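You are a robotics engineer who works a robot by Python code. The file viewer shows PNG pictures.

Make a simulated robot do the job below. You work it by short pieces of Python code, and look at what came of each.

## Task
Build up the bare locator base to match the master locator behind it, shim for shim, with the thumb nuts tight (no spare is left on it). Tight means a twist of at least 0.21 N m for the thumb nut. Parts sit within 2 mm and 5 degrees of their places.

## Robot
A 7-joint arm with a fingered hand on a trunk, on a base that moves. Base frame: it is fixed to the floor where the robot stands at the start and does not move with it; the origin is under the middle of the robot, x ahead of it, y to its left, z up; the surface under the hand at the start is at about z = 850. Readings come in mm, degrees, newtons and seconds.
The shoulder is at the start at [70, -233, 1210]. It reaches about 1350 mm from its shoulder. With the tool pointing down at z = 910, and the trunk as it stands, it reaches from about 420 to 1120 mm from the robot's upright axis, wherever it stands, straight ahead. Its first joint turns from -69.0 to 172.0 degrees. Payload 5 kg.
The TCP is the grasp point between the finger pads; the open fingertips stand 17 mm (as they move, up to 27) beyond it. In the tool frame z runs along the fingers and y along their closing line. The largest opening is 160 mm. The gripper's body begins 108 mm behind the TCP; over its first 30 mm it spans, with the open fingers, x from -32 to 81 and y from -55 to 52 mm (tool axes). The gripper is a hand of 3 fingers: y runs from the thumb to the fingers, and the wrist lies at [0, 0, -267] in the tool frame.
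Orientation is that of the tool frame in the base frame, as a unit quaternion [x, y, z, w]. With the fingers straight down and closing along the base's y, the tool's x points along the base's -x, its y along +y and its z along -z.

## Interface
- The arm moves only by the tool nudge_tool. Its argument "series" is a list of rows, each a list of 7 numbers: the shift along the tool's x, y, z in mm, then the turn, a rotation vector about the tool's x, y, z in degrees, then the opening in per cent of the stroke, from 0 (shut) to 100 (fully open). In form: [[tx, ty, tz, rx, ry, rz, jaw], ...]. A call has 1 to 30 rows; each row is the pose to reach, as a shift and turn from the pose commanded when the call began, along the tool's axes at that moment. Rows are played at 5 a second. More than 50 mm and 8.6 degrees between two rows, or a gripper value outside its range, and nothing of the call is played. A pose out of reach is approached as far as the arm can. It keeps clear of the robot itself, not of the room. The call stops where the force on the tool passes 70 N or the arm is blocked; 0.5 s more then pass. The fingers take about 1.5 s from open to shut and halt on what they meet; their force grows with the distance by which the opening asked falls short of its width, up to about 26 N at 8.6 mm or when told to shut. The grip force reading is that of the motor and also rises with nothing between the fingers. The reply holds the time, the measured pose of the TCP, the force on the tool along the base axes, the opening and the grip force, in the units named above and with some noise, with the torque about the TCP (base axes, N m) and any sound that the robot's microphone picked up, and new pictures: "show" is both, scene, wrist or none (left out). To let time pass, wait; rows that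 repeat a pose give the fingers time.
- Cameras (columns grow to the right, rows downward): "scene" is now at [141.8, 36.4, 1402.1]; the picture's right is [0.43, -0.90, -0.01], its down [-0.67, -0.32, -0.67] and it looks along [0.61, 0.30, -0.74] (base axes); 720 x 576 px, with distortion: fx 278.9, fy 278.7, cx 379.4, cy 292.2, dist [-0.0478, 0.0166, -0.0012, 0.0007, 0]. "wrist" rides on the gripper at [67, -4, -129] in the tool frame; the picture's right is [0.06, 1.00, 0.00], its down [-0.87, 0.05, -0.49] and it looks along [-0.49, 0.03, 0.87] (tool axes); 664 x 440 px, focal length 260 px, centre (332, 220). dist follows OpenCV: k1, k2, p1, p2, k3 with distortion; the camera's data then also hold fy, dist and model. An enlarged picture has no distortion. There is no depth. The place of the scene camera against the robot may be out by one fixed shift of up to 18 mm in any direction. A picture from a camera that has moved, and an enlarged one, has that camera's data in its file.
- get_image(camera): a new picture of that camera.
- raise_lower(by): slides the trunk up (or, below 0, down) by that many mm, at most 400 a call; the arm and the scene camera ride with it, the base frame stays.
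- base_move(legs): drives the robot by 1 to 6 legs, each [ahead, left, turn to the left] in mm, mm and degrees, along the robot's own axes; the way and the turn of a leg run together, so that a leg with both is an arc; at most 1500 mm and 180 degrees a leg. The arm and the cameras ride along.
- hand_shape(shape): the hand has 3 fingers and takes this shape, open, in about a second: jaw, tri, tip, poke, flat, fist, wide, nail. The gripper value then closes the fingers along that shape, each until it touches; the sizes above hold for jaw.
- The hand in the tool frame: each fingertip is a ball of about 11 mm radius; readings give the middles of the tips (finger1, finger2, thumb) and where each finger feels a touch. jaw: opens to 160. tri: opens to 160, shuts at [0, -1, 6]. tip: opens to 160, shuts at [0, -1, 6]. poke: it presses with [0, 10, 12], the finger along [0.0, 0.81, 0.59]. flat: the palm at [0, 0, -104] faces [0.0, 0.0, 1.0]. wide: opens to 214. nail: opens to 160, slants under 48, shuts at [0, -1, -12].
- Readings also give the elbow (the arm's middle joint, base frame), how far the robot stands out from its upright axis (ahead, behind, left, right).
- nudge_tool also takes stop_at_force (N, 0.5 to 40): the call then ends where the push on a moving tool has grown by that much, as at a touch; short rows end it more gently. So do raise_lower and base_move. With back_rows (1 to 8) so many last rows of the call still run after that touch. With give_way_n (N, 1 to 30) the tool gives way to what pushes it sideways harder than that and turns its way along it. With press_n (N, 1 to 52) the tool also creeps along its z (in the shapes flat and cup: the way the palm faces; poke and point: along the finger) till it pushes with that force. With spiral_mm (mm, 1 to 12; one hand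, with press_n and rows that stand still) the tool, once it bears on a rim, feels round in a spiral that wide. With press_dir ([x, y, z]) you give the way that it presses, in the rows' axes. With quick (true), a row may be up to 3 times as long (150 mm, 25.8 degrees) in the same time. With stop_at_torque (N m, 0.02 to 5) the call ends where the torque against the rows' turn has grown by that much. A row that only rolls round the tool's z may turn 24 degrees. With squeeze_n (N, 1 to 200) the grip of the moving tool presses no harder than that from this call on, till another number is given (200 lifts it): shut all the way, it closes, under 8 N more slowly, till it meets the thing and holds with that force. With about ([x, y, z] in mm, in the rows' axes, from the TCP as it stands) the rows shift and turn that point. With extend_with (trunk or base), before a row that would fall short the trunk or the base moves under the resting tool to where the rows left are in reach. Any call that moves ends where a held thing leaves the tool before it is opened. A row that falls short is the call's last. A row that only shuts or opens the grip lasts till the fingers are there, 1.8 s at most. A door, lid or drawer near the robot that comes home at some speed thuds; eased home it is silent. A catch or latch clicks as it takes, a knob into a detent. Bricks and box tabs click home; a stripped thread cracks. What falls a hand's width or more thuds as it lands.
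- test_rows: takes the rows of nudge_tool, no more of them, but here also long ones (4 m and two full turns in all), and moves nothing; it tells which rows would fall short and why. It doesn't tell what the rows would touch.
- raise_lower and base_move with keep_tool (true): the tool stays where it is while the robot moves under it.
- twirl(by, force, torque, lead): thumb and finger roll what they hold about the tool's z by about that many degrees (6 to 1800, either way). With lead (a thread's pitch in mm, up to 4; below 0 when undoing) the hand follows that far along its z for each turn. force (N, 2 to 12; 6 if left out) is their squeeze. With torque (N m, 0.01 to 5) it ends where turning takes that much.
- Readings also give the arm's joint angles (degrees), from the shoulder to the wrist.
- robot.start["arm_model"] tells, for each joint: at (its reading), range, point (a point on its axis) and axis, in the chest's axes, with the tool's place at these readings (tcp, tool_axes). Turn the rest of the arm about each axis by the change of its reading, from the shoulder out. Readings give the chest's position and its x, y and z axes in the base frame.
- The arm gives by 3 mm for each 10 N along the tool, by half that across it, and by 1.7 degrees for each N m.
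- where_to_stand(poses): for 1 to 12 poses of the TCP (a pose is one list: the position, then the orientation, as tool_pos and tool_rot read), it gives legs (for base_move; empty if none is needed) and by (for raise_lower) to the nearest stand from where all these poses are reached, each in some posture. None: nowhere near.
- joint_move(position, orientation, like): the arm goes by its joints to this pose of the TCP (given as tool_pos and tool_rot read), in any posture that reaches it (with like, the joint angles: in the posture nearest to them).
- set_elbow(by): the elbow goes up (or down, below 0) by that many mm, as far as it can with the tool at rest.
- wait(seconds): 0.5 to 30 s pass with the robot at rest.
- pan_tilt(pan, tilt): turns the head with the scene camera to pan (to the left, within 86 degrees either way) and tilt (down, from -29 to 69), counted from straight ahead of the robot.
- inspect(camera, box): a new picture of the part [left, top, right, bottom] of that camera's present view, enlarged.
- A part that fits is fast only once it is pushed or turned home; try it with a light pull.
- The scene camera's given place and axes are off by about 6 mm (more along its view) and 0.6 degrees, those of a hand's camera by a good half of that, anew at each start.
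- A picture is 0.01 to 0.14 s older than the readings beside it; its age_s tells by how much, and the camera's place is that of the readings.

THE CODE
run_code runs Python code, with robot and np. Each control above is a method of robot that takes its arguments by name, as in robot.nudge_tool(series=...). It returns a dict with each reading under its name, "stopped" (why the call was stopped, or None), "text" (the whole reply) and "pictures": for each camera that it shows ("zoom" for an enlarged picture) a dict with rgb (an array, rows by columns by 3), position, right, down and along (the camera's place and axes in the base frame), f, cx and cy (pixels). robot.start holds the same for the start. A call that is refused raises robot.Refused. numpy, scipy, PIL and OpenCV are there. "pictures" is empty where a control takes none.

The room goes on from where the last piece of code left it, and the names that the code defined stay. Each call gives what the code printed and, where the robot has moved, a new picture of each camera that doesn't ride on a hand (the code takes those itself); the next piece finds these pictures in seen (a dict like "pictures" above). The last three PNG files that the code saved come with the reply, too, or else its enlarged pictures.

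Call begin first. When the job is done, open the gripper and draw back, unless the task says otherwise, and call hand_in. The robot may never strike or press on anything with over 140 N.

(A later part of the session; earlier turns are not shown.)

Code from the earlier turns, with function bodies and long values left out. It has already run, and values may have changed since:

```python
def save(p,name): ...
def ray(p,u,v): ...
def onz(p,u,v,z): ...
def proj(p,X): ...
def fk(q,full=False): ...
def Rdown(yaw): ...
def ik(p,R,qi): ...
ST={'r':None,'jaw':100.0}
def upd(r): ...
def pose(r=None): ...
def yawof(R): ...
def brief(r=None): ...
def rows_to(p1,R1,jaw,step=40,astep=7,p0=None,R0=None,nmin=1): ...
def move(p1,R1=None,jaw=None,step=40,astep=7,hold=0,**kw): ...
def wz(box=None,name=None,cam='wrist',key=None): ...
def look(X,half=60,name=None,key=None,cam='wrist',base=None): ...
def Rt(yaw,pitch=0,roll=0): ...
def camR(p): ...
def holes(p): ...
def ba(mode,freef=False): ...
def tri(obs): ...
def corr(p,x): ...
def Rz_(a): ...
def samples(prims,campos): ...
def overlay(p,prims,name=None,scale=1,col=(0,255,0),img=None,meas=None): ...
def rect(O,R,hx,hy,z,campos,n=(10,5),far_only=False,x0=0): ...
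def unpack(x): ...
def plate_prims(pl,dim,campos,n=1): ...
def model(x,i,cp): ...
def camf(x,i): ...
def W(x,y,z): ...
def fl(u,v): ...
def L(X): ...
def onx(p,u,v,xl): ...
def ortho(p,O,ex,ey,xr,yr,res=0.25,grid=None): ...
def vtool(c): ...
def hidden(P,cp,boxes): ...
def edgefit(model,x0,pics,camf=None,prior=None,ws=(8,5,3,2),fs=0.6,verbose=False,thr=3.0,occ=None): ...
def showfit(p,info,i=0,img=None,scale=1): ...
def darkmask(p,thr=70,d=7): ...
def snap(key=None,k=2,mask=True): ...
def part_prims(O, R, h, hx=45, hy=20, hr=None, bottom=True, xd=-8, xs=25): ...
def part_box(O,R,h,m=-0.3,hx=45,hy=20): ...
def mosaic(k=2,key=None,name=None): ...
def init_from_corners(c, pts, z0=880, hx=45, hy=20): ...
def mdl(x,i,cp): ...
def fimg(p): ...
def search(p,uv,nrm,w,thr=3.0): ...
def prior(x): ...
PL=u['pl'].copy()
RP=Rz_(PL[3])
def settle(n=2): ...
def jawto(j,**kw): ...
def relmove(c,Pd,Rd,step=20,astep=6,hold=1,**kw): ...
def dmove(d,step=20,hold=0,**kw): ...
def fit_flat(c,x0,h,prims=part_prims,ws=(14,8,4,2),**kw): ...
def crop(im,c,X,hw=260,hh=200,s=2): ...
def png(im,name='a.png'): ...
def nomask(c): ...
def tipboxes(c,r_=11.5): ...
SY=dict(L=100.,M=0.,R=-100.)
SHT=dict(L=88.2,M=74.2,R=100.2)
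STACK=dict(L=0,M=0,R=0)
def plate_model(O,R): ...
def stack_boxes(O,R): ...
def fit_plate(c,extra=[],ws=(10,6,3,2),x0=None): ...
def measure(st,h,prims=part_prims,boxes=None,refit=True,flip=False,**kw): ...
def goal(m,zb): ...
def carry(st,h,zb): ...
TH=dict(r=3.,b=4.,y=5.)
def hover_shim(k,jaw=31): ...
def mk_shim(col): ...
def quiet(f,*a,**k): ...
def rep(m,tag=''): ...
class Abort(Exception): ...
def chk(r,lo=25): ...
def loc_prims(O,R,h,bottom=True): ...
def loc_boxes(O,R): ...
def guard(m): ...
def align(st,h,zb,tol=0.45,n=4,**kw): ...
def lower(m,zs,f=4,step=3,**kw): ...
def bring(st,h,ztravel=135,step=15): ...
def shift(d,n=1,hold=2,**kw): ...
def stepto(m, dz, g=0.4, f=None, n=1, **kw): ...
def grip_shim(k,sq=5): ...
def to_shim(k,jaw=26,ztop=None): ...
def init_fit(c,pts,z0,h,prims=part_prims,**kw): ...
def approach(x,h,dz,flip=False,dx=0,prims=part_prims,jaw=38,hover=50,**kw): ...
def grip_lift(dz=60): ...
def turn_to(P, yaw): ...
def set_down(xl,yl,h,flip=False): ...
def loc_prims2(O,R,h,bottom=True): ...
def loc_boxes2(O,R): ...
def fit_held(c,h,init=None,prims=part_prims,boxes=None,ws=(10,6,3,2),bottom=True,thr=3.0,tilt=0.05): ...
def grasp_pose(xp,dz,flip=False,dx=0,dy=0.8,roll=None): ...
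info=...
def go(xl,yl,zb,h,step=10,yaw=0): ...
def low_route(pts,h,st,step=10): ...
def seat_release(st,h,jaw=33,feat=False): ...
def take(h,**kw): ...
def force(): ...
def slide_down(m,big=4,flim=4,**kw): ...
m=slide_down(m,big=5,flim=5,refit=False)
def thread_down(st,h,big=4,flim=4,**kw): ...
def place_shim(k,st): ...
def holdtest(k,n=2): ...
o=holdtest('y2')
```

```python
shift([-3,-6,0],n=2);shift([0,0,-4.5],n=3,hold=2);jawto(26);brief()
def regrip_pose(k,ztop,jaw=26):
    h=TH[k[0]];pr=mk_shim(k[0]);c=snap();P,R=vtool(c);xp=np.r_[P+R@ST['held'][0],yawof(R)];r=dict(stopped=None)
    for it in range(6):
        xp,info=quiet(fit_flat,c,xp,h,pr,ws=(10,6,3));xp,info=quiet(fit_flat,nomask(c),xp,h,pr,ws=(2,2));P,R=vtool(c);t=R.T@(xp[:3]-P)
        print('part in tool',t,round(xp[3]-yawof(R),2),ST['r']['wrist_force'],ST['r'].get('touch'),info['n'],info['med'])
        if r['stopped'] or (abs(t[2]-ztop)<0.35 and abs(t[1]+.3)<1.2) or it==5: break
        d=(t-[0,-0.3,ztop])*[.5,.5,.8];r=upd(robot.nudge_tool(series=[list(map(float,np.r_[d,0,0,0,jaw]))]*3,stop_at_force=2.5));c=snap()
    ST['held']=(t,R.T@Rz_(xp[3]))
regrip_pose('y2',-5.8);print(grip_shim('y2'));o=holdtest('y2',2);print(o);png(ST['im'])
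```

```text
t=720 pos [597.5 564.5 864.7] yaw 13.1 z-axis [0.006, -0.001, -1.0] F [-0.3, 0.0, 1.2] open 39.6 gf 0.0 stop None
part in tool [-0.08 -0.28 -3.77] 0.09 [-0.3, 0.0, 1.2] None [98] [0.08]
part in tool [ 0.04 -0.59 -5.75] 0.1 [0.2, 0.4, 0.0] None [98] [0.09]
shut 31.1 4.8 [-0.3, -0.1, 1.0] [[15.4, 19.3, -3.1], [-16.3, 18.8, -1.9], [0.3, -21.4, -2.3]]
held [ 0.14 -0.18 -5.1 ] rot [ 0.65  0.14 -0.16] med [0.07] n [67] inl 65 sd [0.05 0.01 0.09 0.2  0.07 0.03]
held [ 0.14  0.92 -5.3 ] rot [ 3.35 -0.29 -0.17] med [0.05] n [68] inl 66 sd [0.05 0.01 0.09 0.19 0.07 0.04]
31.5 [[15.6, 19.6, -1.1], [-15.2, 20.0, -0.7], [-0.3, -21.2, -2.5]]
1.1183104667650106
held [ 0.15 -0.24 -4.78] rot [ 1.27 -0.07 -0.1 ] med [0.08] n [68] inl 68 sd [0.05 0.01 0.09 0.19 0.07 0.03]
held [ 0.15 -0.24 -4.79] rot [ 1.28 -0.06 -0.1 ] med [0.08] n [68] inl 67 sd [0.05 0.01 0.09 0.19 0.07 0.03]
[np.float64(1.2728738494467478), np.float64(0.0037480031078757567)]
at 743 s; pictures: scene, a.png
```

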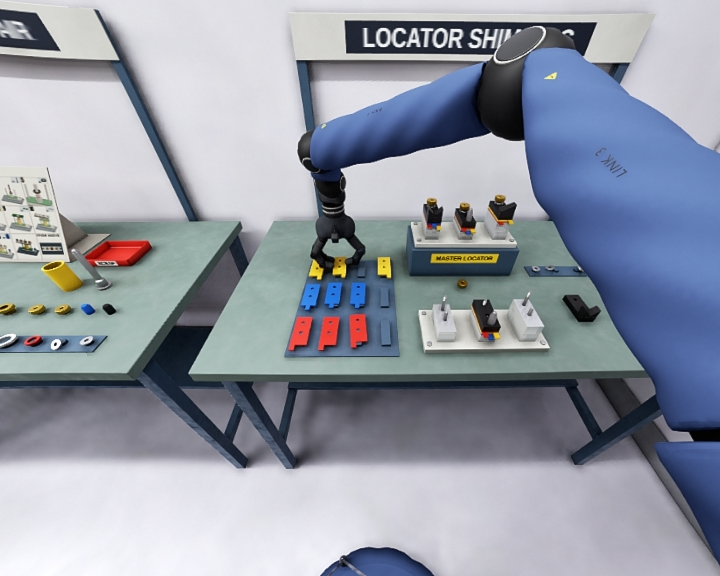

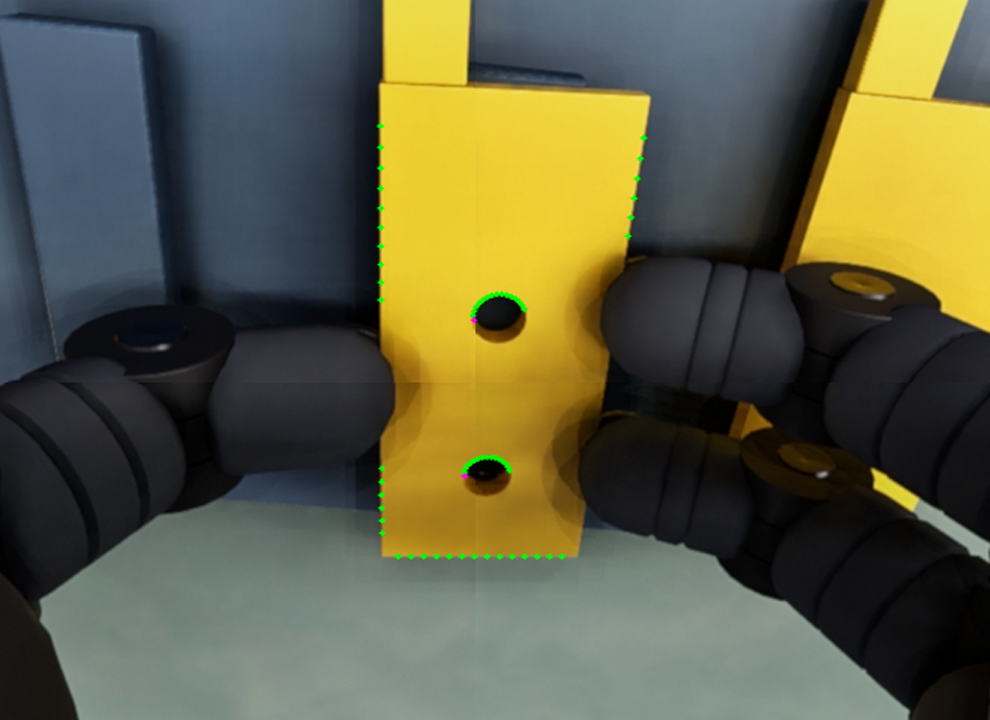

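```python
place_shim('y2','L');png(ST['im2']);print(STACK)
```

```text
start z 97.9 stud [ 0.51 -0.85] dowel [ 0.52 -0.75] rot [-0.23 -0.27 -0.18] F [0.0, -0.2, -0.7] held [ 0.1  -0.28 -4.63]
step -5.24509 z 92.9 stud [-0.37  0.96] dowel [-0.37  0.85] rot [ 0.2  -0.12  0.18] F [-1.1, 0.2, -0.3] held [ 0.12 -0.27 -4.67]
step -1.2 z 91.6 stud [-0.7   0.48] dowel [-0.7   0.38] rot [ 0.14 -0.14  0.17] F [-0.3, 1.2, 0.1] held [ 0.12 -0.28 -4.68]
step -0.906529 z 89.8 stud [0.47 0.54] dowel [0.47 0.44] rot [ 0.11 -0.15  0.17] F [-0.1, 0.1, -0.6] held [ 0.11 -0.27 -4.66]
step 0.5 z 90.6 stud [-0.65  0.01] dowel [-0.65  0.21] rot [-0.28 -0.09 -0.34] F [-0.2, 0.4, -0.9] held [ 0.11 -0.27 -4.66]
step 0.146481 z 90.7 stud [-0.39  0.19] dowel [-0.39  0.19] rot [ 0.08  0.36 -0.01] F [-0.4, 0.4, -0.3] held [ 0.11 -0.28 -4.67]
step -1.3 z 89.1 stud [ 0.67 -0.89] dowel [ 0.67 -0.89] rot [ 0.11  0.36 -0.  ] F [0.1, -0.9, -0.9] held [ 0.1  -0.28 -4.66]
step -1.3 z 87.4 stud [-0.16  0.37] dowel [-0.16  0.37] rot [ 0.06 -0.1  -0.  ] F [1.1, -0.8, -0.2] held [ 0.12 -0.27 -4.69]
step -1.3 z 86.6 stud [0.09 0.15] dowel [0.09 0.16] rot [ 0.13 -0.02 -0.02] F [-0.4, -0.1, -0.5] held [ 0.12 -0.27 -4.68]
step -1.3 z 84.9 stud [0.09 0.18] dowel [0.09 0.2 ] rot [ 0.04 -0.06 -0.02] F [0.2, -0.1, -1.3] held [ 0.13 -0.28 -4.64]
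step -4 z 81.3 stud [0.37 0.23] dowel [0.37 0.23] rot [ 0.04  0.01 -0.01] F [0.4, 0.8, -1.6] held [ 0.11 -0.27 -4.65]
step -4 z 77.7 stud [-0.12 -0.53] dowel [-0.12 -0.51] rot [-0.38  0.03 -0.04] F [0.7, -0.6, 0.2] held [ 0.11 -0.28 -4.65]
step -1.5 z 75.4 stud [ 0.13 -0.49] dowel [ 0.13 -0.45] rot [-0.33  0.02 -0.07] F [-0.1, -0.5, 0.4] held [ 0.08 -0.3  -4.6 ]
step -1.5 z 74.0 stud [ 0.07 -0.56] dowel [ 0.07 -0.55] rot [ 0.15  0.13 -0.01] F [0.3, 1.4, -1.3] held [ 0.11 -0.28 -4.65]
step -1.5 z 72.3 stud [ 0.13 -0.32] dowel [ 0.13 -0.3 ] rot [ 0.21  0.17 -0.04] F [-0.2, 0.5, -0.7] held [ 0.08 -0.3  -4.62]
step -1.5 z 71.0 stud [0.37 0.18] dowel [0.37 0.2 ] rot [ 0.14  0.19 -0.03] F [0.4, 0.5, -1.8] held [ 0.12 -0.29 -4.62]
step -4 z 67.3 stud [0.28 0.01] dowel [0.28 0.04] rot [ 0.12  0.18 -0.04] F [0.4, -0.4, -0.5] held [ 0.11 -0.3  -4.63]
step -4 z 63.5 stud [0.14 0.31] dowel [0.14 0.33] rot [-0.22 -0.28 -0.03] F [-0.1, -0.1, 0.0] held [ 0.13 -0.31 -4.62]
step -4 z 59.6 stud [-0.41  0.22] dowel [-0.41  0.27] rot [-0.22 -0.97 -0.09] F [0.1, 0.5, -0.2] held [ 0.02 -0.3  -4.48]
step -4 z 55.7 stud [-0.36  0.13] dowel [-0.36  0.16] rot [-0.04 -0.41 -0.06] F [-0.4, 0.2, -0.2] held [ 0.06 -0.32 -4.49]
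step -4 z 51.3 stud [-0.25  0.1 ] dowel [-0.25  0.14] rot [-0.08 -0.47 -0.07] F [0.1, -0.3, -0.9] held [ 0.1  -0.32 -4.54]
step -4 z 47.0 stud [0.3  0.11] dowel [0.3  0.13] rot [-0.07  0.14 -0.04] F [0.3, -0.6, -0.1] held [ 0.12 -0.31 -4.53]
step -4 z 44.6 stud [0.3  0.42] dowel [0.3  0.45] rot [-0.04  0.13 -0.05] F [1.0, -0.4, -0.8] held [ 0.14 -0.33 -4.59]
step -3.85904 z 41.1 stud [0.26 0.3 ] dowel [0.26 0.29] rot [ 0.03 -0.12  0.02] F [1.1, 0.7, 1.7] held [ 0.25 -0.35 -4.88]
{'L': 45.0, 'M': 56.0, 'R': 56}
at 776 s; pictures: scene, a.png
```

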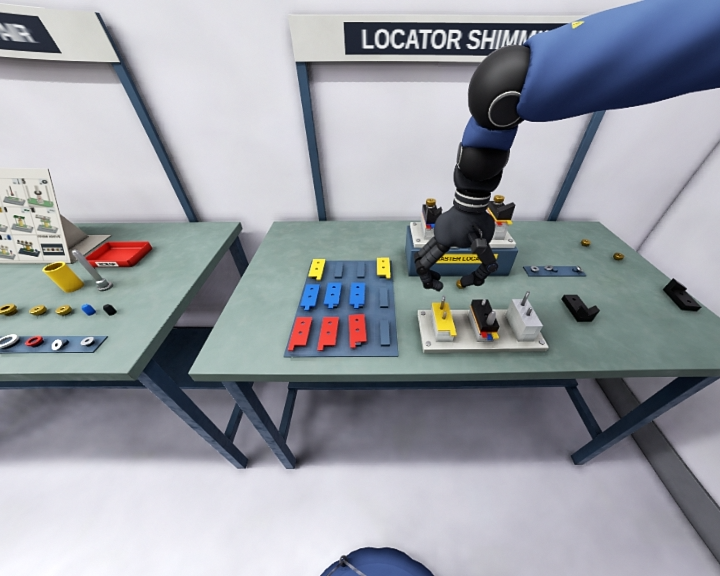

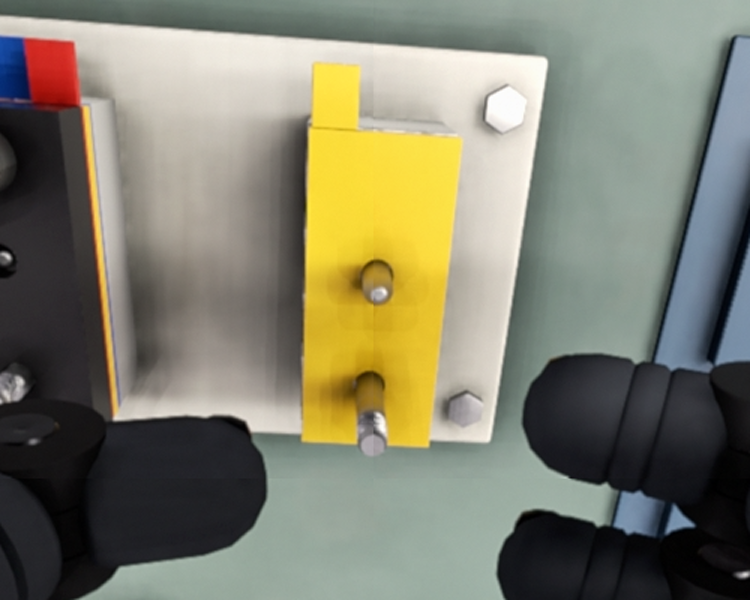

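```python
def rep(m,tag=''):
    ST.setdefault('log',[]).append('%s z %.1f stud %s dowel %s rot %s F %s held %s'%(tag,m['z'],m['sb'][:2]-[25,0],m['db'][:2]-[-8,0],m['rv'],ST['r']['wrist_force'],ST['held'][0]))
def do_shim(k,st,ztop):
    ST['log']=[]
    try:
        c,xp=to_shim(k,ztop=ztop);d=grip_shim(k)
        for i in range(3):
            if d<0.25: break
            d=holdtest(k,1)[0]
        if d>0.25: raise Abort('hold not steady')
        place_shim(k,st)
    finally:
        print('\n'.join(ST['log'][-5:]),len(ST['log']),STACK)
do_shim('r3','L',-4.0);png(ST['im2'])
```

```text
part [359.51 448.17 866.78  16.34] med [0.12] n [98] inl 98
t=780 pos [359.4 448.6 893.5] yaw 16.0 z-axis [0.005, 0.007, -1.0] F [-0.3, 0.8, -0.1] open 40.2 gf 0.0 stop None
[[14.5, 30.9, -11.0], [-15.1, 31.5, -10.3], [0.6, -32.0, -12.5]]
part [358.51 448.1  867.43  16.32] med [0.13] n [56] inl 56
part in tool [-0.04 -0.22 -2.87] 0.18 [-0.4, 0.0, -0.3] None [98] [0.09]
part in tool [-0.07 -0.38 -3.97] 0.19 [0.1, -0.2, 0.8] None [98] [0.1]
shut 31.3 5.0 [0.2, 0.0, 0.2] [[12.9, 19.7, -1.4], [-16.2, 19.1, -1.6], [0.1, -21.2, -2.1]]
held [-0.02 -0.71 -4.49] rot [-0.09 -0.25 -0.26] med [0.06] n [67] inl 66 sd [0.05 0.01 0.09 0.2  0.07 0.04]
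held [-0.02 -0.71 -4.5 ] rot [-0.1  -0.25 -0.26] med [0.06] n [67] inl 66 sd [0.05 0.01 0.09 0.2  0.07 0.04]
31.3 [[14.1, 18.9, -0.7], [-17.2, 18.9, -1.4], [0.5, -20.5, -1.3]]
STOP: stopped in row 10: the held thing left the tool; the commanded pose is now the measured one
 0 {'L': 45.0, 'M': 56.0, 'R': 56}
Traceback (most recent call last):
  File "code70", line 17, in place_shim
    low_route([(135,max(p[1]-40,230),13),(135,SY[st],13)],h,st,step=12)
    ~~~~~~~~~^^^^^^^^^^^^^^^^^^^^^^^^^^^^^^^^^^^^^^^^^^^^^^^^^^^^^^^^^^
  File "code65", line 6, in low_route
    for p_ in pts: go(*p_,h,step)
                   ~~^^^^^^^^^^^^
  File "code65", line 3, in go
    Rd=Rz_(PL[3]+yaw)@ST['held'][1].T;return chk(move(W(xl,yl,zb+h)-Rd@ST['held'][0],Rd,step=step,astep=3))
                                             ~~~^^^^^^^^^^^^^^^^^^^^^^^^^^^^^^^^^^^^^^^^^^^^^^^^^^^^^^^^^^^
  File "code37", line 5, in chk
    if r['stopped'] and 'left the tool' in r['stopped']: raise Abort(r['stopped'])
                                                         ^^^^^^^^^^^^^^^^^^^^^^^^^
Abort: stopped in row 10: the held thing left the tool; the commanded pose is now the measured one
at 800 s; pictures: scene, 2158_zoom.png, 2159_zoom.png, 2160_zoom.png
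```

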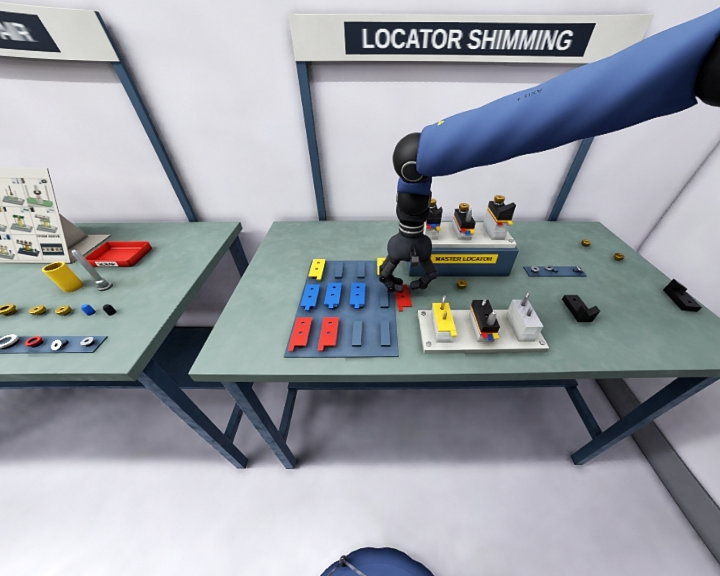

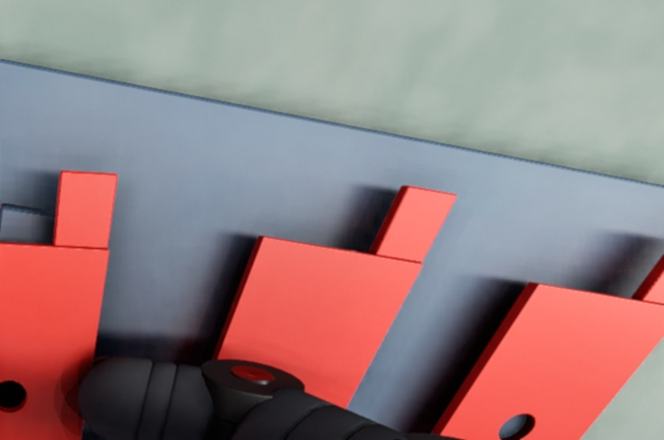

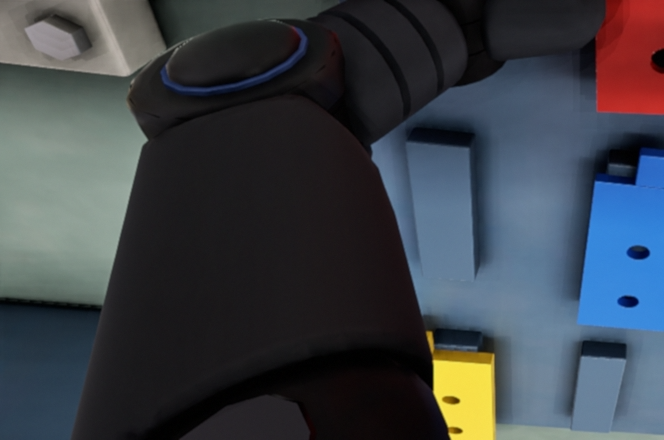

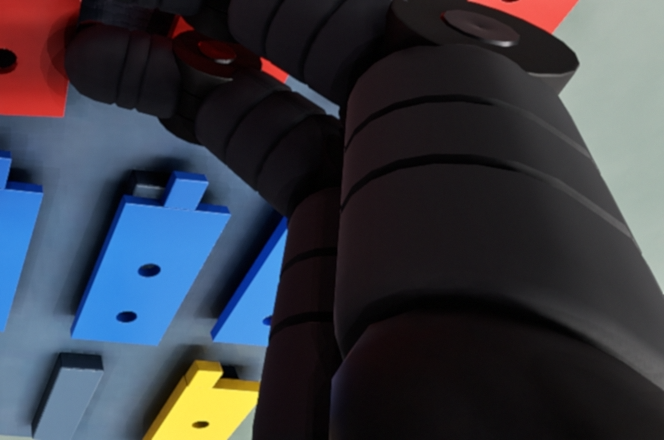

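```python
shift([0,0,70],n=5,hold=0) if False else dmove([0,0,70],step=15)
jawto(45);move(W(125,180,85),Rt(10.6),hold=2);c=snap();png(c['rgb'])
```

```text
at 804 s; pictures: scene, a.png
```

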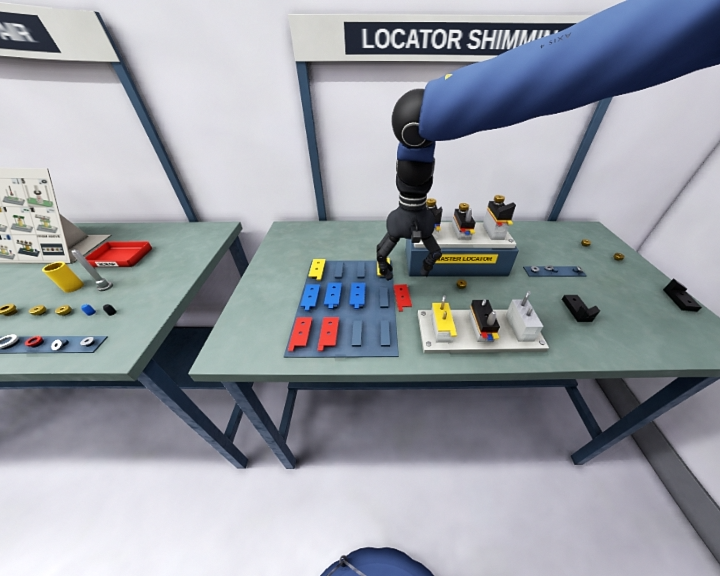

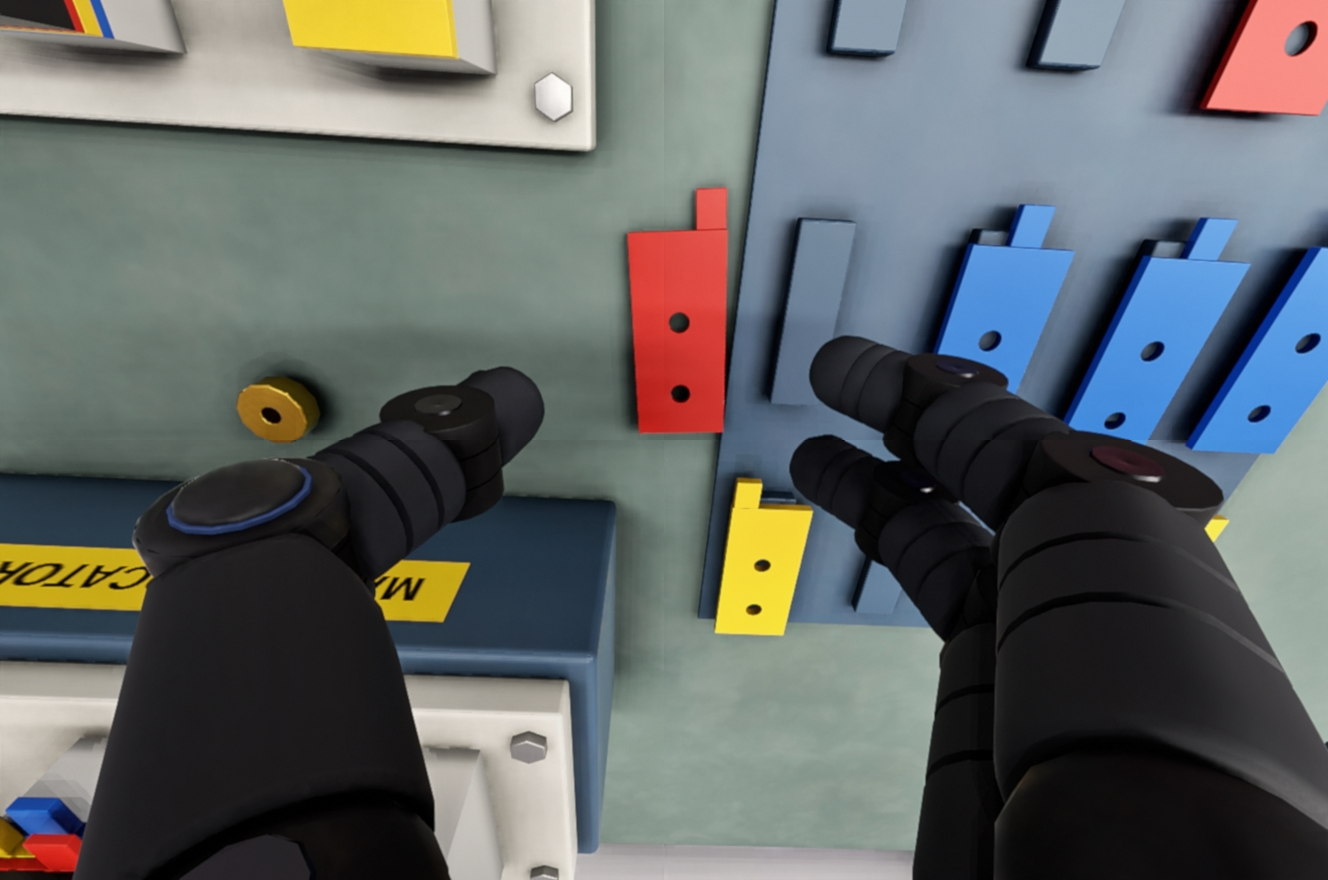

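```python
pr=mk_shim('r')
xf=init_fit(c,[(627,233),(640,432),(723,433),(727,229),(679,322),(680,393)],854,3,pr)
def drag_flat(xf,h,target,dyaw=0):
    upd(robot.hand_shape(shape='jaw'));jawto(4)
    move(*grasp_pose(xf,45,False,-5,10),step=20);move(*grasp_pose(xf,26,False,-5,10),step=10);r=quiet(dmove,[0,0,-13],step=2,stop_at_force=3);print(r.get('touch'),bool(r['stopped']))
    P,R=pose();d=R.T@RP@np.r_[np.array(target)-L(xf[:3])[:2],0];n=int(np.ceil(np.linalg.norm(d)/5))
    rows=[[0,0,0,0,0,0,4]]*2+[list(np.r_[d*k/n,0,0,-dyaw*k/n,4]) for k in range(1,n+1)]
    r=upd(robot.nudge_tool(series=[list(map(float,x)) for x in rows],press_n=4))
    dmove([0,0,50],step=10,hold=1);upd(robot.hand_shape(shape='nail'));jawto(30)
    return np.r_[W(target[0],target[1],-16+h),xf[3]+dyaw]
xf=drag_flat(xf,3,(142,120),PL[3]-xf[3])
c=snap();xf,info=fit_flat(c,xf,3,pr,ws=(20,12,6,3,2));png(crop(showfit(c,info),c,xf[:3],330,240,1.5))
```

```text
local [136.15 186.04 -10.14] yaw 365.1 height 5.9 [0.34] [98]
[[9.6, 11.4, 19.2], [-20.7, 11.6, 17.8], None] True
Traceback (most recent call last):
  File "code76", line 12, in <module>
    xf=drag_flat(xf,3,(142,120),PL[3]-xf[3])
  File "code76", line 9, in drag_flat
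    r=upd(robot.nudge_tool(series=[list(map(float,x)) for x in rows],press_n=4))
          ~~~~~~~~~~~~~~~~^^^^^^^^^^^^^^^^^^^^^^^^^^^^^^^^^^^^^^^^^^^^^^^^^^^^^
Refused: row 3 steps farther than a row can; nothing moved
at 812 s; pictures: scene
```

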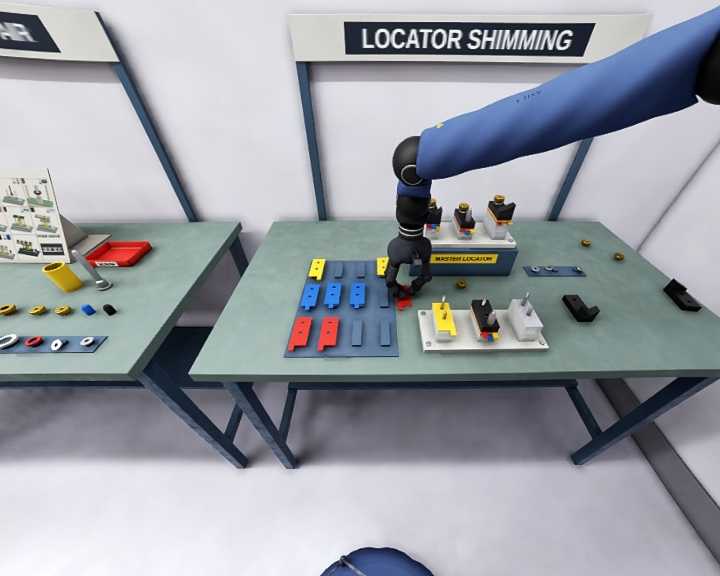

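```python
def wrap(a): return (a+180)%360-180
xf[3]=wrap(xf[3])
def drag_now(xf,h,target,dyaw=0):
    dyaw=wrap(dyaw);P,R=pose();d=R.T@RP@np.r_[np.array(target)-L(xf[:3])[:2],0];n=int(np.ceil(np.linalg.norm(d)/5))
    rows=[[0,0,0,0,0,0,4]]*2+[list(np.r_[d*k/n,0,0,-dyaw*k/n,4]) for k in range(1,n+1)]
    r=upd(robot.nudge_tool(series=[list(map(float,x)) for x in rows],press_n=4));brief()
    dmove([0,0,50],step=10,hold=1);upd(robot.hand_shape(shape='nail'));jawto(30)
    return np.r_[W(target[0],target[1],-16+h),xf[3]+dyaw]
xf=drag_now(xf,3,(142,120),PL[3]-xf[3])
c=snap();xf,info=fit_flat(nomask(c),xf,3,pr,ws=(20,12,6,3,2));png(crop(showfit(c,info),c,xf[:3],330,240,1.5))
```

```text
t=816 pos [528.4 277.1 869.2] yaw 11.0 z-axis [-0.002, -0.0, -1.0] F [-1.3, 0.7, 4.8] open 6.7 gf 0.2 stop None
part [525.52 286.36 851.1   14.54] med [0.01] n [4] inl 4
at 822 s; pictures: scene, a.png
```

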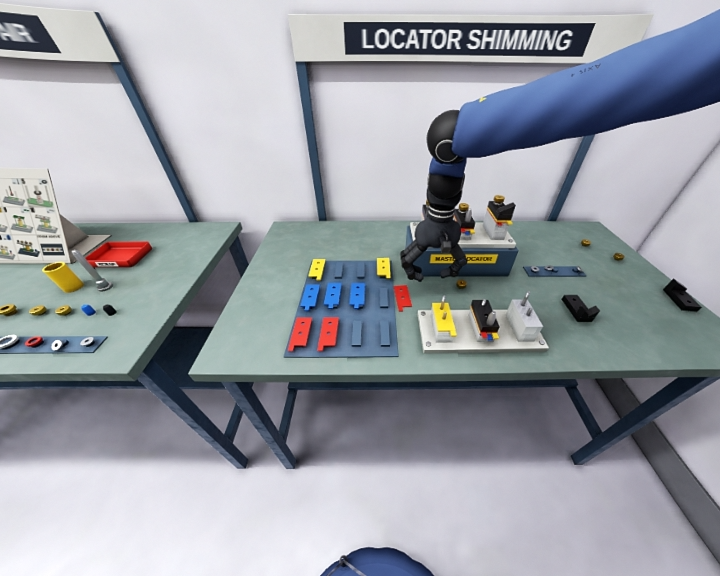

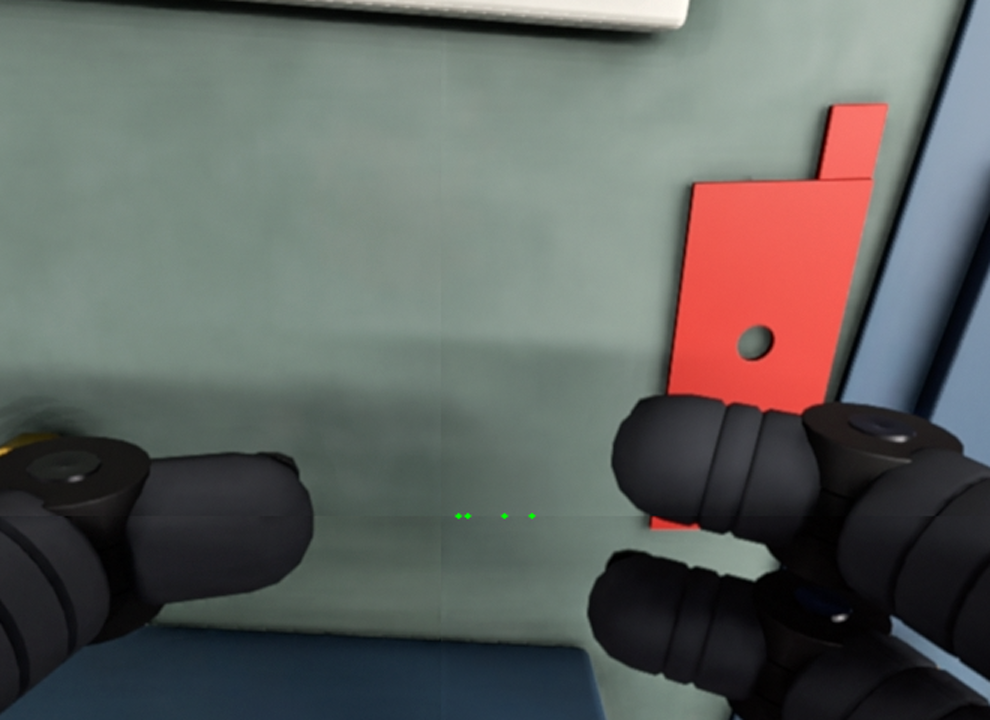

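```python
move(W(132,186,60),Rt(10.6),jaw=45,hold=3);c=snap();xf,info=fit_flat(nomask(c),np.r_[W(136,184,-13),PL[3]+5],3,pr,ws=(20,12,6,3,2));print(L(xf[:3]))
assert info['n'][0]>80
def pad_on(xf):
    move(*grasp_pose(xf,70,False,-5,91),step=20);upd(robot.hand_shape(shape='jaw'));jawto(100)
    move(*grasp_pose(xf,26,False,-5,91),step=10);r=quiet(dmove,[0,0,-14],step=2,stop_at_force=3);print(r.get('touch'),r['fingertips'],bool(r['stopped']))
def drag_now(xf,h,target):
    P,R=pose();d=R.T@RP@np.r_[np.array(target)-L(xf[:3])[:2],0];n=int(np.ceil(np.linalg.norm(d)/4))
    rows=[[0,0,0,0,0,0,100]]*2+[list(np.r_[d*k/n,0,0,0,100]) for k in range(1,n+1)]
    r=upd(robot.nudge_tool(series=[list(map(float,x)) for x in rows],press_n=4));brief();print(r.get('touch'))
    dmove([0,0,55],step=10,hold=1);upd(robot.hand_shape(shape='nail'));jawto(30)
    move(W(target[0],target[1],45),Rt(xf[3]),step=20,hold=2)
    return np.r_[W(target[0],target[1],-16+h),xf[3]]
pad_on(xf);xf=drag_now(xf,3,(142,125))
c=snap();xf,info=fit_flat(nomask(c),xf,3,pr,ws=(20,12,6,3,2));png(crop(showfit(c,info),c,xf[:3],330,240,1.5))
```

```text
part [510.61 351.25 853.96  15.66] med [0.13] n [98] inl 94
[134.61 186.21 -12.78]
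[[15.5, 90.9, 16.8], [-15.1, 90.9, 16.1], None] [[14.4, 90.8, 6.0], [-15.3, 91.1, 6.2], [0.2, -92.0, 4.8]] True
t=834 pos [547.8 205.8 867.8] yaw 15.7 z-axis [-0.005, 0.009, -1.0] F [0.0, -0.2, 4.3] open 159.1 gf 0.0 stop None
[[15.3, 91.3, 15.2], [-14.8, 90.1, 14.1], None]
part [527.74 295.49 853.82  15.78] med [0.07] n [98] inl 98
at 841 s; pictures: scene, a.png
```

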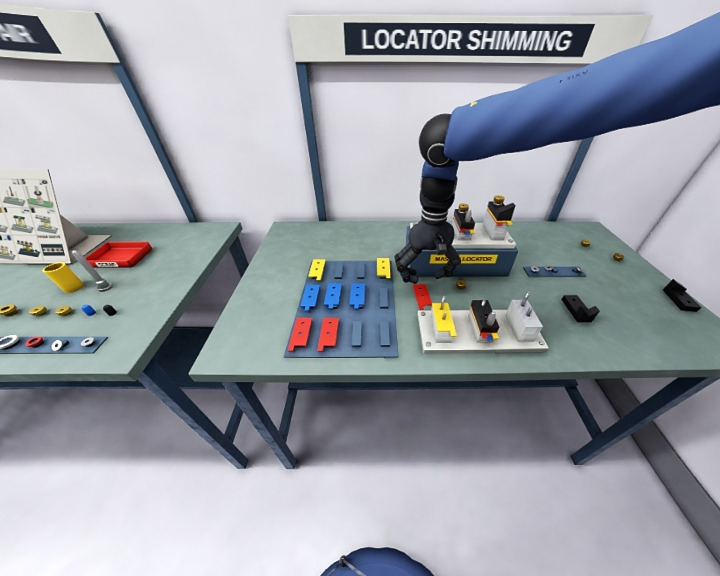

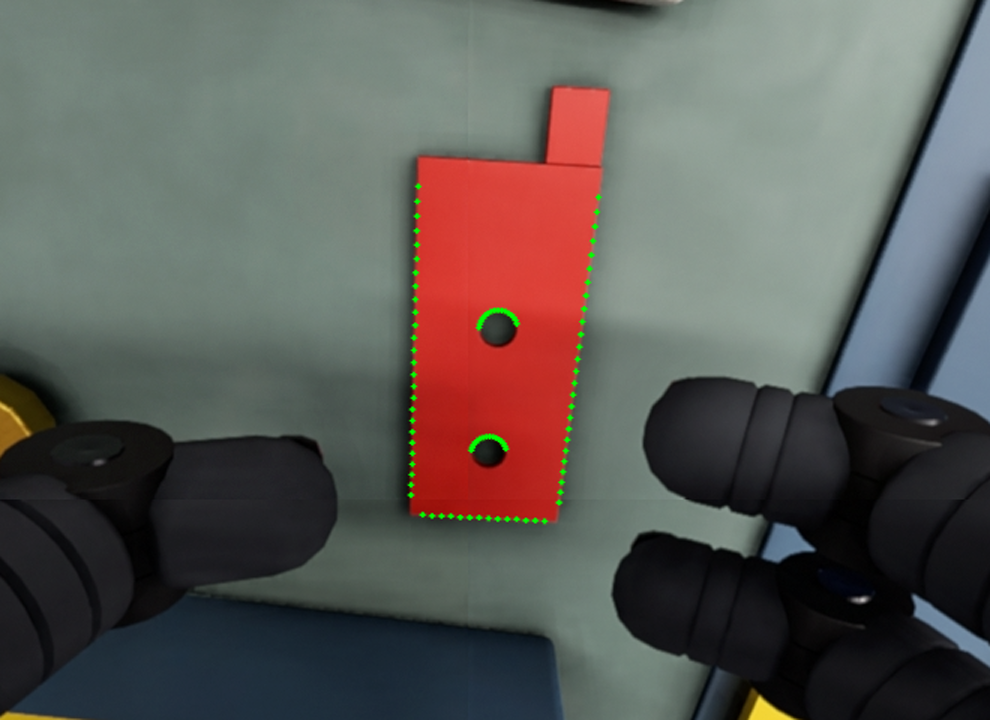

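```python
def pinch_table(c,xf,k):
    h=TH[k[0]];pr=mk_shim(k[0])
    relmove(c,*grasp_pose(xf,14,dy=-.3,roll=-0.6),step=10);c=snap();xf,info=fit_flat(nomask(c),xf,h,pr,ws=(10,6,3,2))
    quiet(relmove,c,*grasp_pose(xf,-h+1,dy=-.3,roll=-0.6),step=3,stop_at_force=3)
    r=upd(robot.nudge_tool(series=[[0,0,0,0,0,0,30]]*8,press_n=3));print(r.get('touch'),r['mean force'])
    c=snap();xf,info=fit_flat(c,xf,h,pr,ws=(10,6,3,2));P,R=vtool(c);ST['held']=(R.T@(xf[:3]-P),R.T@Rz_(xf[3]));print('in tool',ST['held'][0])
    ST['jaw']=0;r=upd(robot.nudge_tool(series=[[0,0,0,0,0,0,0]]*6,press_n=3,squeeze_n=5));print(r['opening'],r.get('touch'))
    r=chk(dmove([0,0,9],step=5,hold=2));c=snap();O,Rr,info=fit_held(c,h,prims=pr,ws=(14,8,4,2));ST['im']=crop(showfit(c,info),c,O,330,240,1.5)
    return holdtest(k,2)
print(pinch_table(c,xf,'r3'));png(ST['im'])
```

```text
part [529.27 295.12 854.93  15.88] med [0.12] n [98] inl 98
[[12.4, 29.4, 0.8], [-19.1, 29.1, -0.9], [-2.5, -32.5, -1.0]] [0.06, 0.17, 1.46]
part [528.13 294.81 855.17  15.79] med [0.14] n [61] inl 61
in tool [-0.82 -1.88 -5.39]
31.8 [[14.9, 18.9, -2.5], [-16.0, 19.4, -3.2], [-0.5, -21.9, -2.3]]
held [-0.7  -0.61 -5.43] rot [ 0.67 -0.68 -0.08] med [0.07] n [68] inl 68 sd [0.05 0.01 0.09 0.2  0.07 0.04]
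held [-0.7  -0.61 -5.42] rot [ 0.67 -0.67 -0.08] med [0.08] n [68] inl 68 sd [0.05 0.01 0.09 0.2  0.07 0.04]
held [-0.7  -0.6  -5.42] rot [ 0.68 -0.69 -0.09] med [0.08] n [68] inl 68 sd [0.05 0.01 0.09 0.2  0.07 0.04]
[np.float64(0.01317883779185758), np.float64(0.00812618948535183)]
at 859 s; pictures: scene, a.png
```

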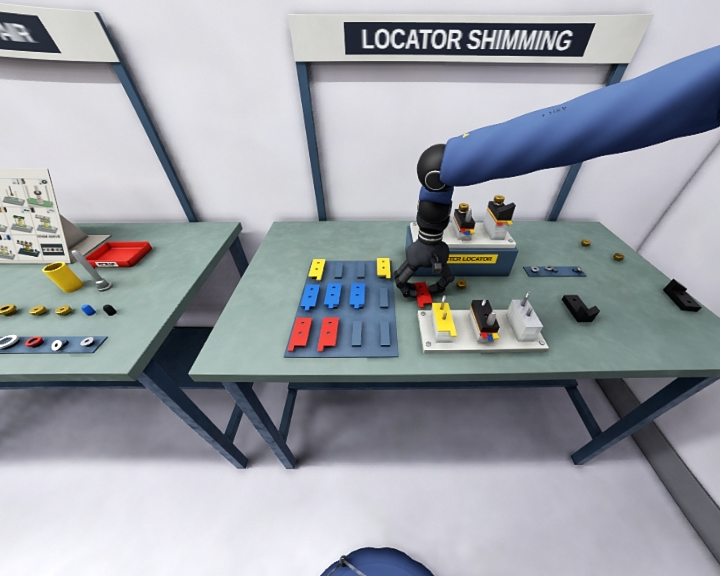

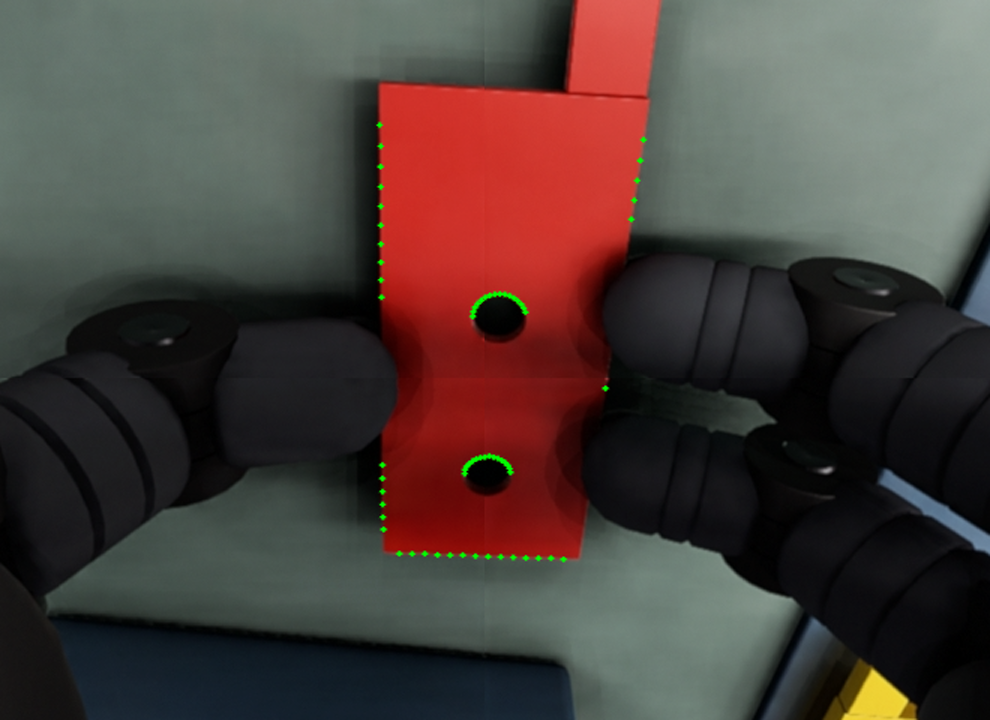

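```python
def slide_down(m,big=4,flim=4,gap=0.7,**kw):
    st=m['st'];top=SHT[st];tries=0;gap=2.2 if m['h']<10 else 1.2
    for i in range(80):
        if m['z']<STACK[st]+gap+0.9: break
        crit=top-16<m['z']<top-9
        dz=1.5 if crit else big
        if m['z']>=top-9: dz=min(big,max(1.5,m['z']-(top-11.5)))
        m=stepto(m,-min(dz,m['z']-STACK[st]-gap),n=2 if dz>2 else 1,**kw)
        if m['z']>STACK[st]+gap+2 and np.linalg.norm(force())>flim:
            tries+=1
            if tries>4: raise Abort('force on the way down')
            if force()[2]>flim*.6: m=stepto(m,1.0+0.3*force()[2],g=0.6,**kw)
    return m
def finish_shim(k,st,pts):
    h=TH[k[0]];kw=dict(prims=mk_shim(k[0]));ST['F0']=np.array([0,0,-.3])
    low_route(pts,h,st,step=12)
    m=thread_down(st,h,flim=3,**kw)
    jawto(25);shift([0,0,30],n=6,hold=0,stop_at_force=5);shift([0,0,max(20,140-L(pose()[0])[2])],n=4,hold=1);STACK[st]+=h
    c=snap();ST['im2']=crop(c['rgb'],c,W(0,SY[st],STACK[st]),250,200,1.5)
def place_shim(k,st):
    shift([0,0,10],n=2,hold=0);p=L(pose()[0]);finish_shim(k,st,[(140,max(p[1]-40,230),11),(140,SY[st],11)])
ST['log']=[]
try: finish_shim('r3','L',[(140,100,0)]);png(ST['im2'])
finally: print('\n'.join(ST['log'][-5:]),len(ST['log']),STACK)
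```

```text
step -4 z 63.1 stud [-0.21 -0.19] dowel [-0.21 -0.06] rot [ 0.66  0.04 -0.23] F [-0.4, 0.3, -0.7] held [-0.79 -0.45 -4.22]
step -4 z 59.8 stud [-0.34 -0.56] dowel [-0.34 -0.43] rot [ 0.22  0.13 -0.22] F [0.0, 0.0, -1.0] held [-0.75 -0.45 -4.24]
step -4 z 54.8 stud [-0.52 -0.2 ] dowel [-0.52 -0.07] rot [ 0.26  0.01 -0.22] F [0.8, 0.2, 0.0] held [-0.68 -0.45 -4.29]
step -4 z 51.5 stud [-0.49  0.65] dowel [-0.49  0.74] rot [ 0.31  0.01 -0.17] F [-0.6, -1.5, 0.6] held [-0.7  -0.5  -4.27]
step -4 z 48.1 stud [0.62 0.7 ] dowel [0.62 0.49] rot [ 0.04 -0.07  0.36] F [-0.3, 0.4, 0.2] held [-0.6  -0.5  -4.27] 24 {'L': 48.0, 'M': 56.0, 'R': 56}
at 886 s; pictures: scene, a.png
```

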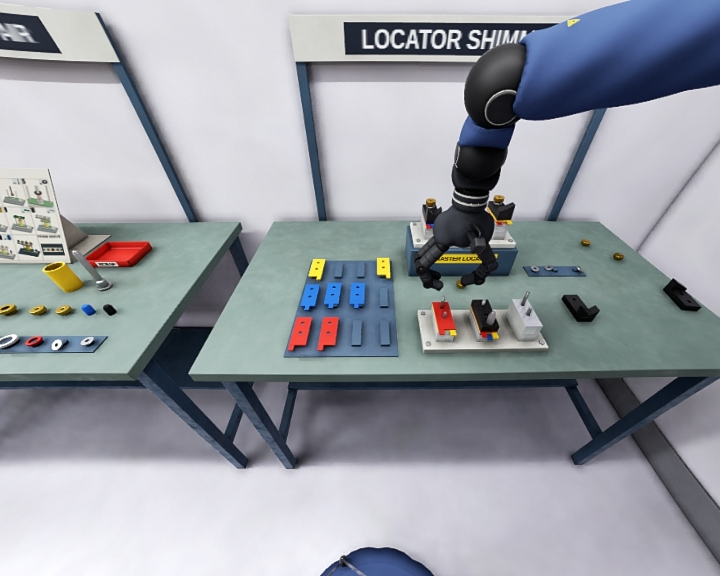

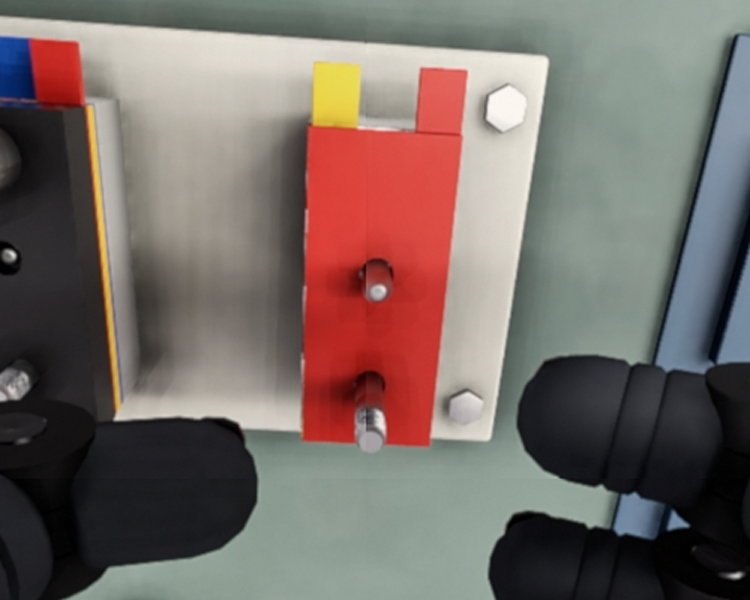

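```python
do_shim('b3','L',-5.5);png(ST['im2'])
```

```text
part [486.17 477.6  867.24  10.63] med [0.14] n [98] inl 98
t=889 pos [486.7 479.6 897.3] yaw 10.4 z-axis [-0.0, 0.002, -1.0] F [0.4, -0.3, -0.3] open 40.9 gf 0.1 stop None
[[15.1, 31.1, -11.7], [-14.4, 30.9, -12.5], [0.7, -33.1, -13.1]]
part [484.78 477.96 866.48  10.78] med [0.11] n [52] inl 52
part in tool [-0.83  0.03 -4.12] 0.1 [0.3, 0.5, 0.6] None [98] [0.17]
part in tool [-0.86 -0.19 -5.32] 0.1 [0.5, 0.4, 0.2] None [98] [0.13]
shut 31.4 5.1 [-0.1, 0.1, 1.2] [[14.4, 18.8, -2.0], [-15.7, 18.5, -2.2], [1.3, -21.7, -1.2]]
held [-0.67 -0.72 -4.94] rot [-0.16 -0.18 -0.17] med [0.09] n [67] inl 65 sd [0.05 0.02 0.09 0.2  0.07 0.04]
held [-0.67  0.14 -4.72] rot [ 2.24 -0.25 -0.16] med [0.07] n [68] inl 66 sd [0.05 0.01 0.09 0.2  0.07 0.03]
30.8 [[14.2, 20.0, -0.6], [-15.8, 20.4, -1.2], [0.6, -19.8, -2.0]]
held [-0.67 -0.44 -4.91] rot [ 0.25 -0.25 -0.16] med [0.1] n [68] inl 66 sd [0.05 0.01 0.09 0.2  0.07 0.04]
held [-0.68 -0.45 -4.9 ] rot [ 0.23 -0.26 -0.17] med [0.1] n [68] inl 66 sd [0.05 0.01 0.09 0.2  0.07 0.04]
step -4 z 63.6 stud [-0.08 -0.12] dowel [-0.08 -0.3 ] rot [0.06 0.25 0.32] F [-0.3, 0.9, 0.2] held [-0.77 -0.38 -4.25]
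step -4 z 60.1 stud [-0.16  0.61] dowel [-0.15  0.48] rot [0.01 0.2  0.23] F [0.1, 0.3, -0.7] held [-0.7  -0.42 -4.27]
step -4 z 56.0 stud [-0.32  0.21] dowel [-0.32  0.31] rot [ 0.12 -0.2  -0.19] F [-0.4, -0.9, -0.6] held [-0.64 -0.41 -4.3 ]
step -4 z 51.3 stud [0.68 0.14] dowel [0.68 0.25] rot [ 0.11 -0.3  -0.19] F [0.5, -0.5, 0.0] held [-0.58 -0.4  -4.34]
step -1.07231 z 50.0 stud [-0.48  0.36] dowel [-0.48  0.28] rot [-0.28  0.09  0.13] F [1.1, 0.0, 0.2] held [-0.6  -0.4  -4.36] 20 {'L': 52.0, 'M': 56.0, 'R': 56}
at 942 s; pictures: scene, a.png
```

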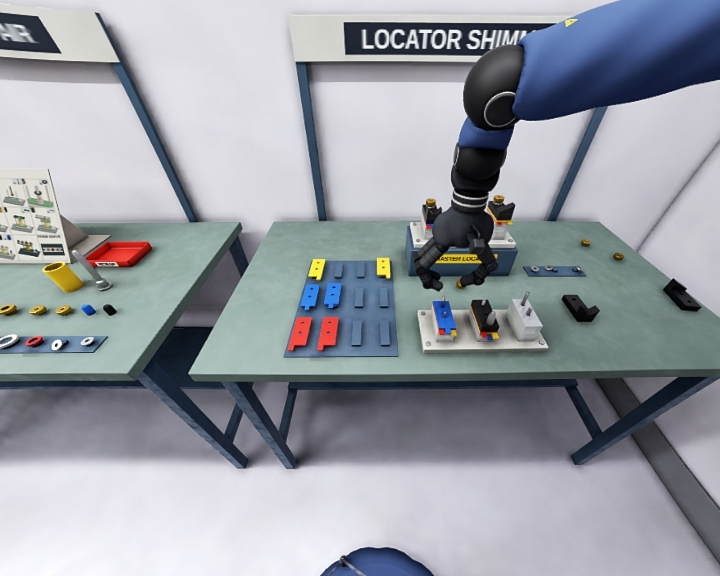

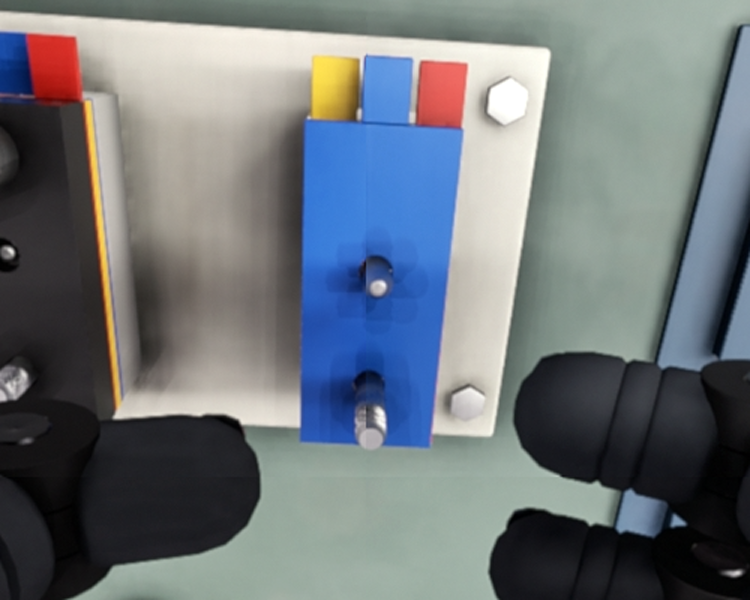

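```python
do_shim('r2','R',-4.8);png(ST['im2'])
```

```text
part [338.1  515.35 867.4   10.68] med [0.09] n [98] inl 98
t=946 pos [338.5 516.2 894.4] yaw 11.0 z-axis [0.004, 0.0, -1.0] F [0.5, 0.3, -1.0] open 40.0 gf 0.1 stop None
[[15.1, 30.9, -10.7], [-14.9, 31.5, -11.6], [-0.4, -33.0, -12.7]]
part [337.9  515.68 865.95  10.67] med [0.07] n [58] inl 58
part in tool [ 0.1  -0.72 -3.96] 0.14 [0.2, 0.2, -0.3] None [98] [0.11]
part in tool [ 0.09  0.09 -5.06] 0.14 [0.0, 0.2, 0.9] None [98] [0.11]
shut 30.0 4.7 [-0.4, -0.2, 0.5] [[15.6, 17.9, -1.2], [-14.5, 17.7, -1.1], [-0.9, -22.6, -0.6]]
held [ 0.3  -1.27 -4.38] rot [ 0.28 -0.46 -0.01] med [0.08] n [68] inl 68 sd [0.05 0.01 0.09 0.2  0.07 0.04]
held [ 0.28 -1.13 -4.37] rot [ 0.75  0.3  -0.1 ] med [0.09] n [68] inl 68 sd [0.05 0.01 0.09 0.2  0.07 0.03]
29.4 [[16.4, 19.0, -0.8], [-16.5, 19.2, -0.6], [-0.5, -20.8, -1.2]]
STOP: stopped in row 21: the held thing left the tool; the commanded pose is now the measured one
 0 {'L': 52.0, 'M': 56.0, 'R': 56}
Traceback (most recent call last):
  File "code80", line 17, in finish_shim
    low_route(pts,h,st,step=12)
    ~~~~~~~~~^^^^^^^^^^^^^^^^^^
  File "code65", line 6, in low_route
    for p_ in pts: go(*p_,h,step)
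                   ~~^^^^^^^^^^^^
  File "code65", line 3, in go
    Rd=Rz_(PL[3]+yaw)@ST['held'][1].T;return chk(move(W(xl,yl,zb+h)-Rd@ST['held'][0],Rd,step=step,astep=3))
                                             ~~~^^^^^^^^^^^^^^^^^^^^^^^^^^^^^^^^^^^^^^^^^^^^^^^^^^^^^^^^^^^
  File "code37", line 5, in chk
    if r['stopped'] and 'left the tool' in r['stopped']: raise Abort(r['stopped'])
                                                         ^^^^^^^^^^^^^^^^^^^^^^^^^
Abort: stopped in row 21: the held thing left the tool; the commanded pose is now the measured one
at 969 s; pictures: scene, 2635_zoom.png, 2636_zoom.png, 2637_zoom.png
```

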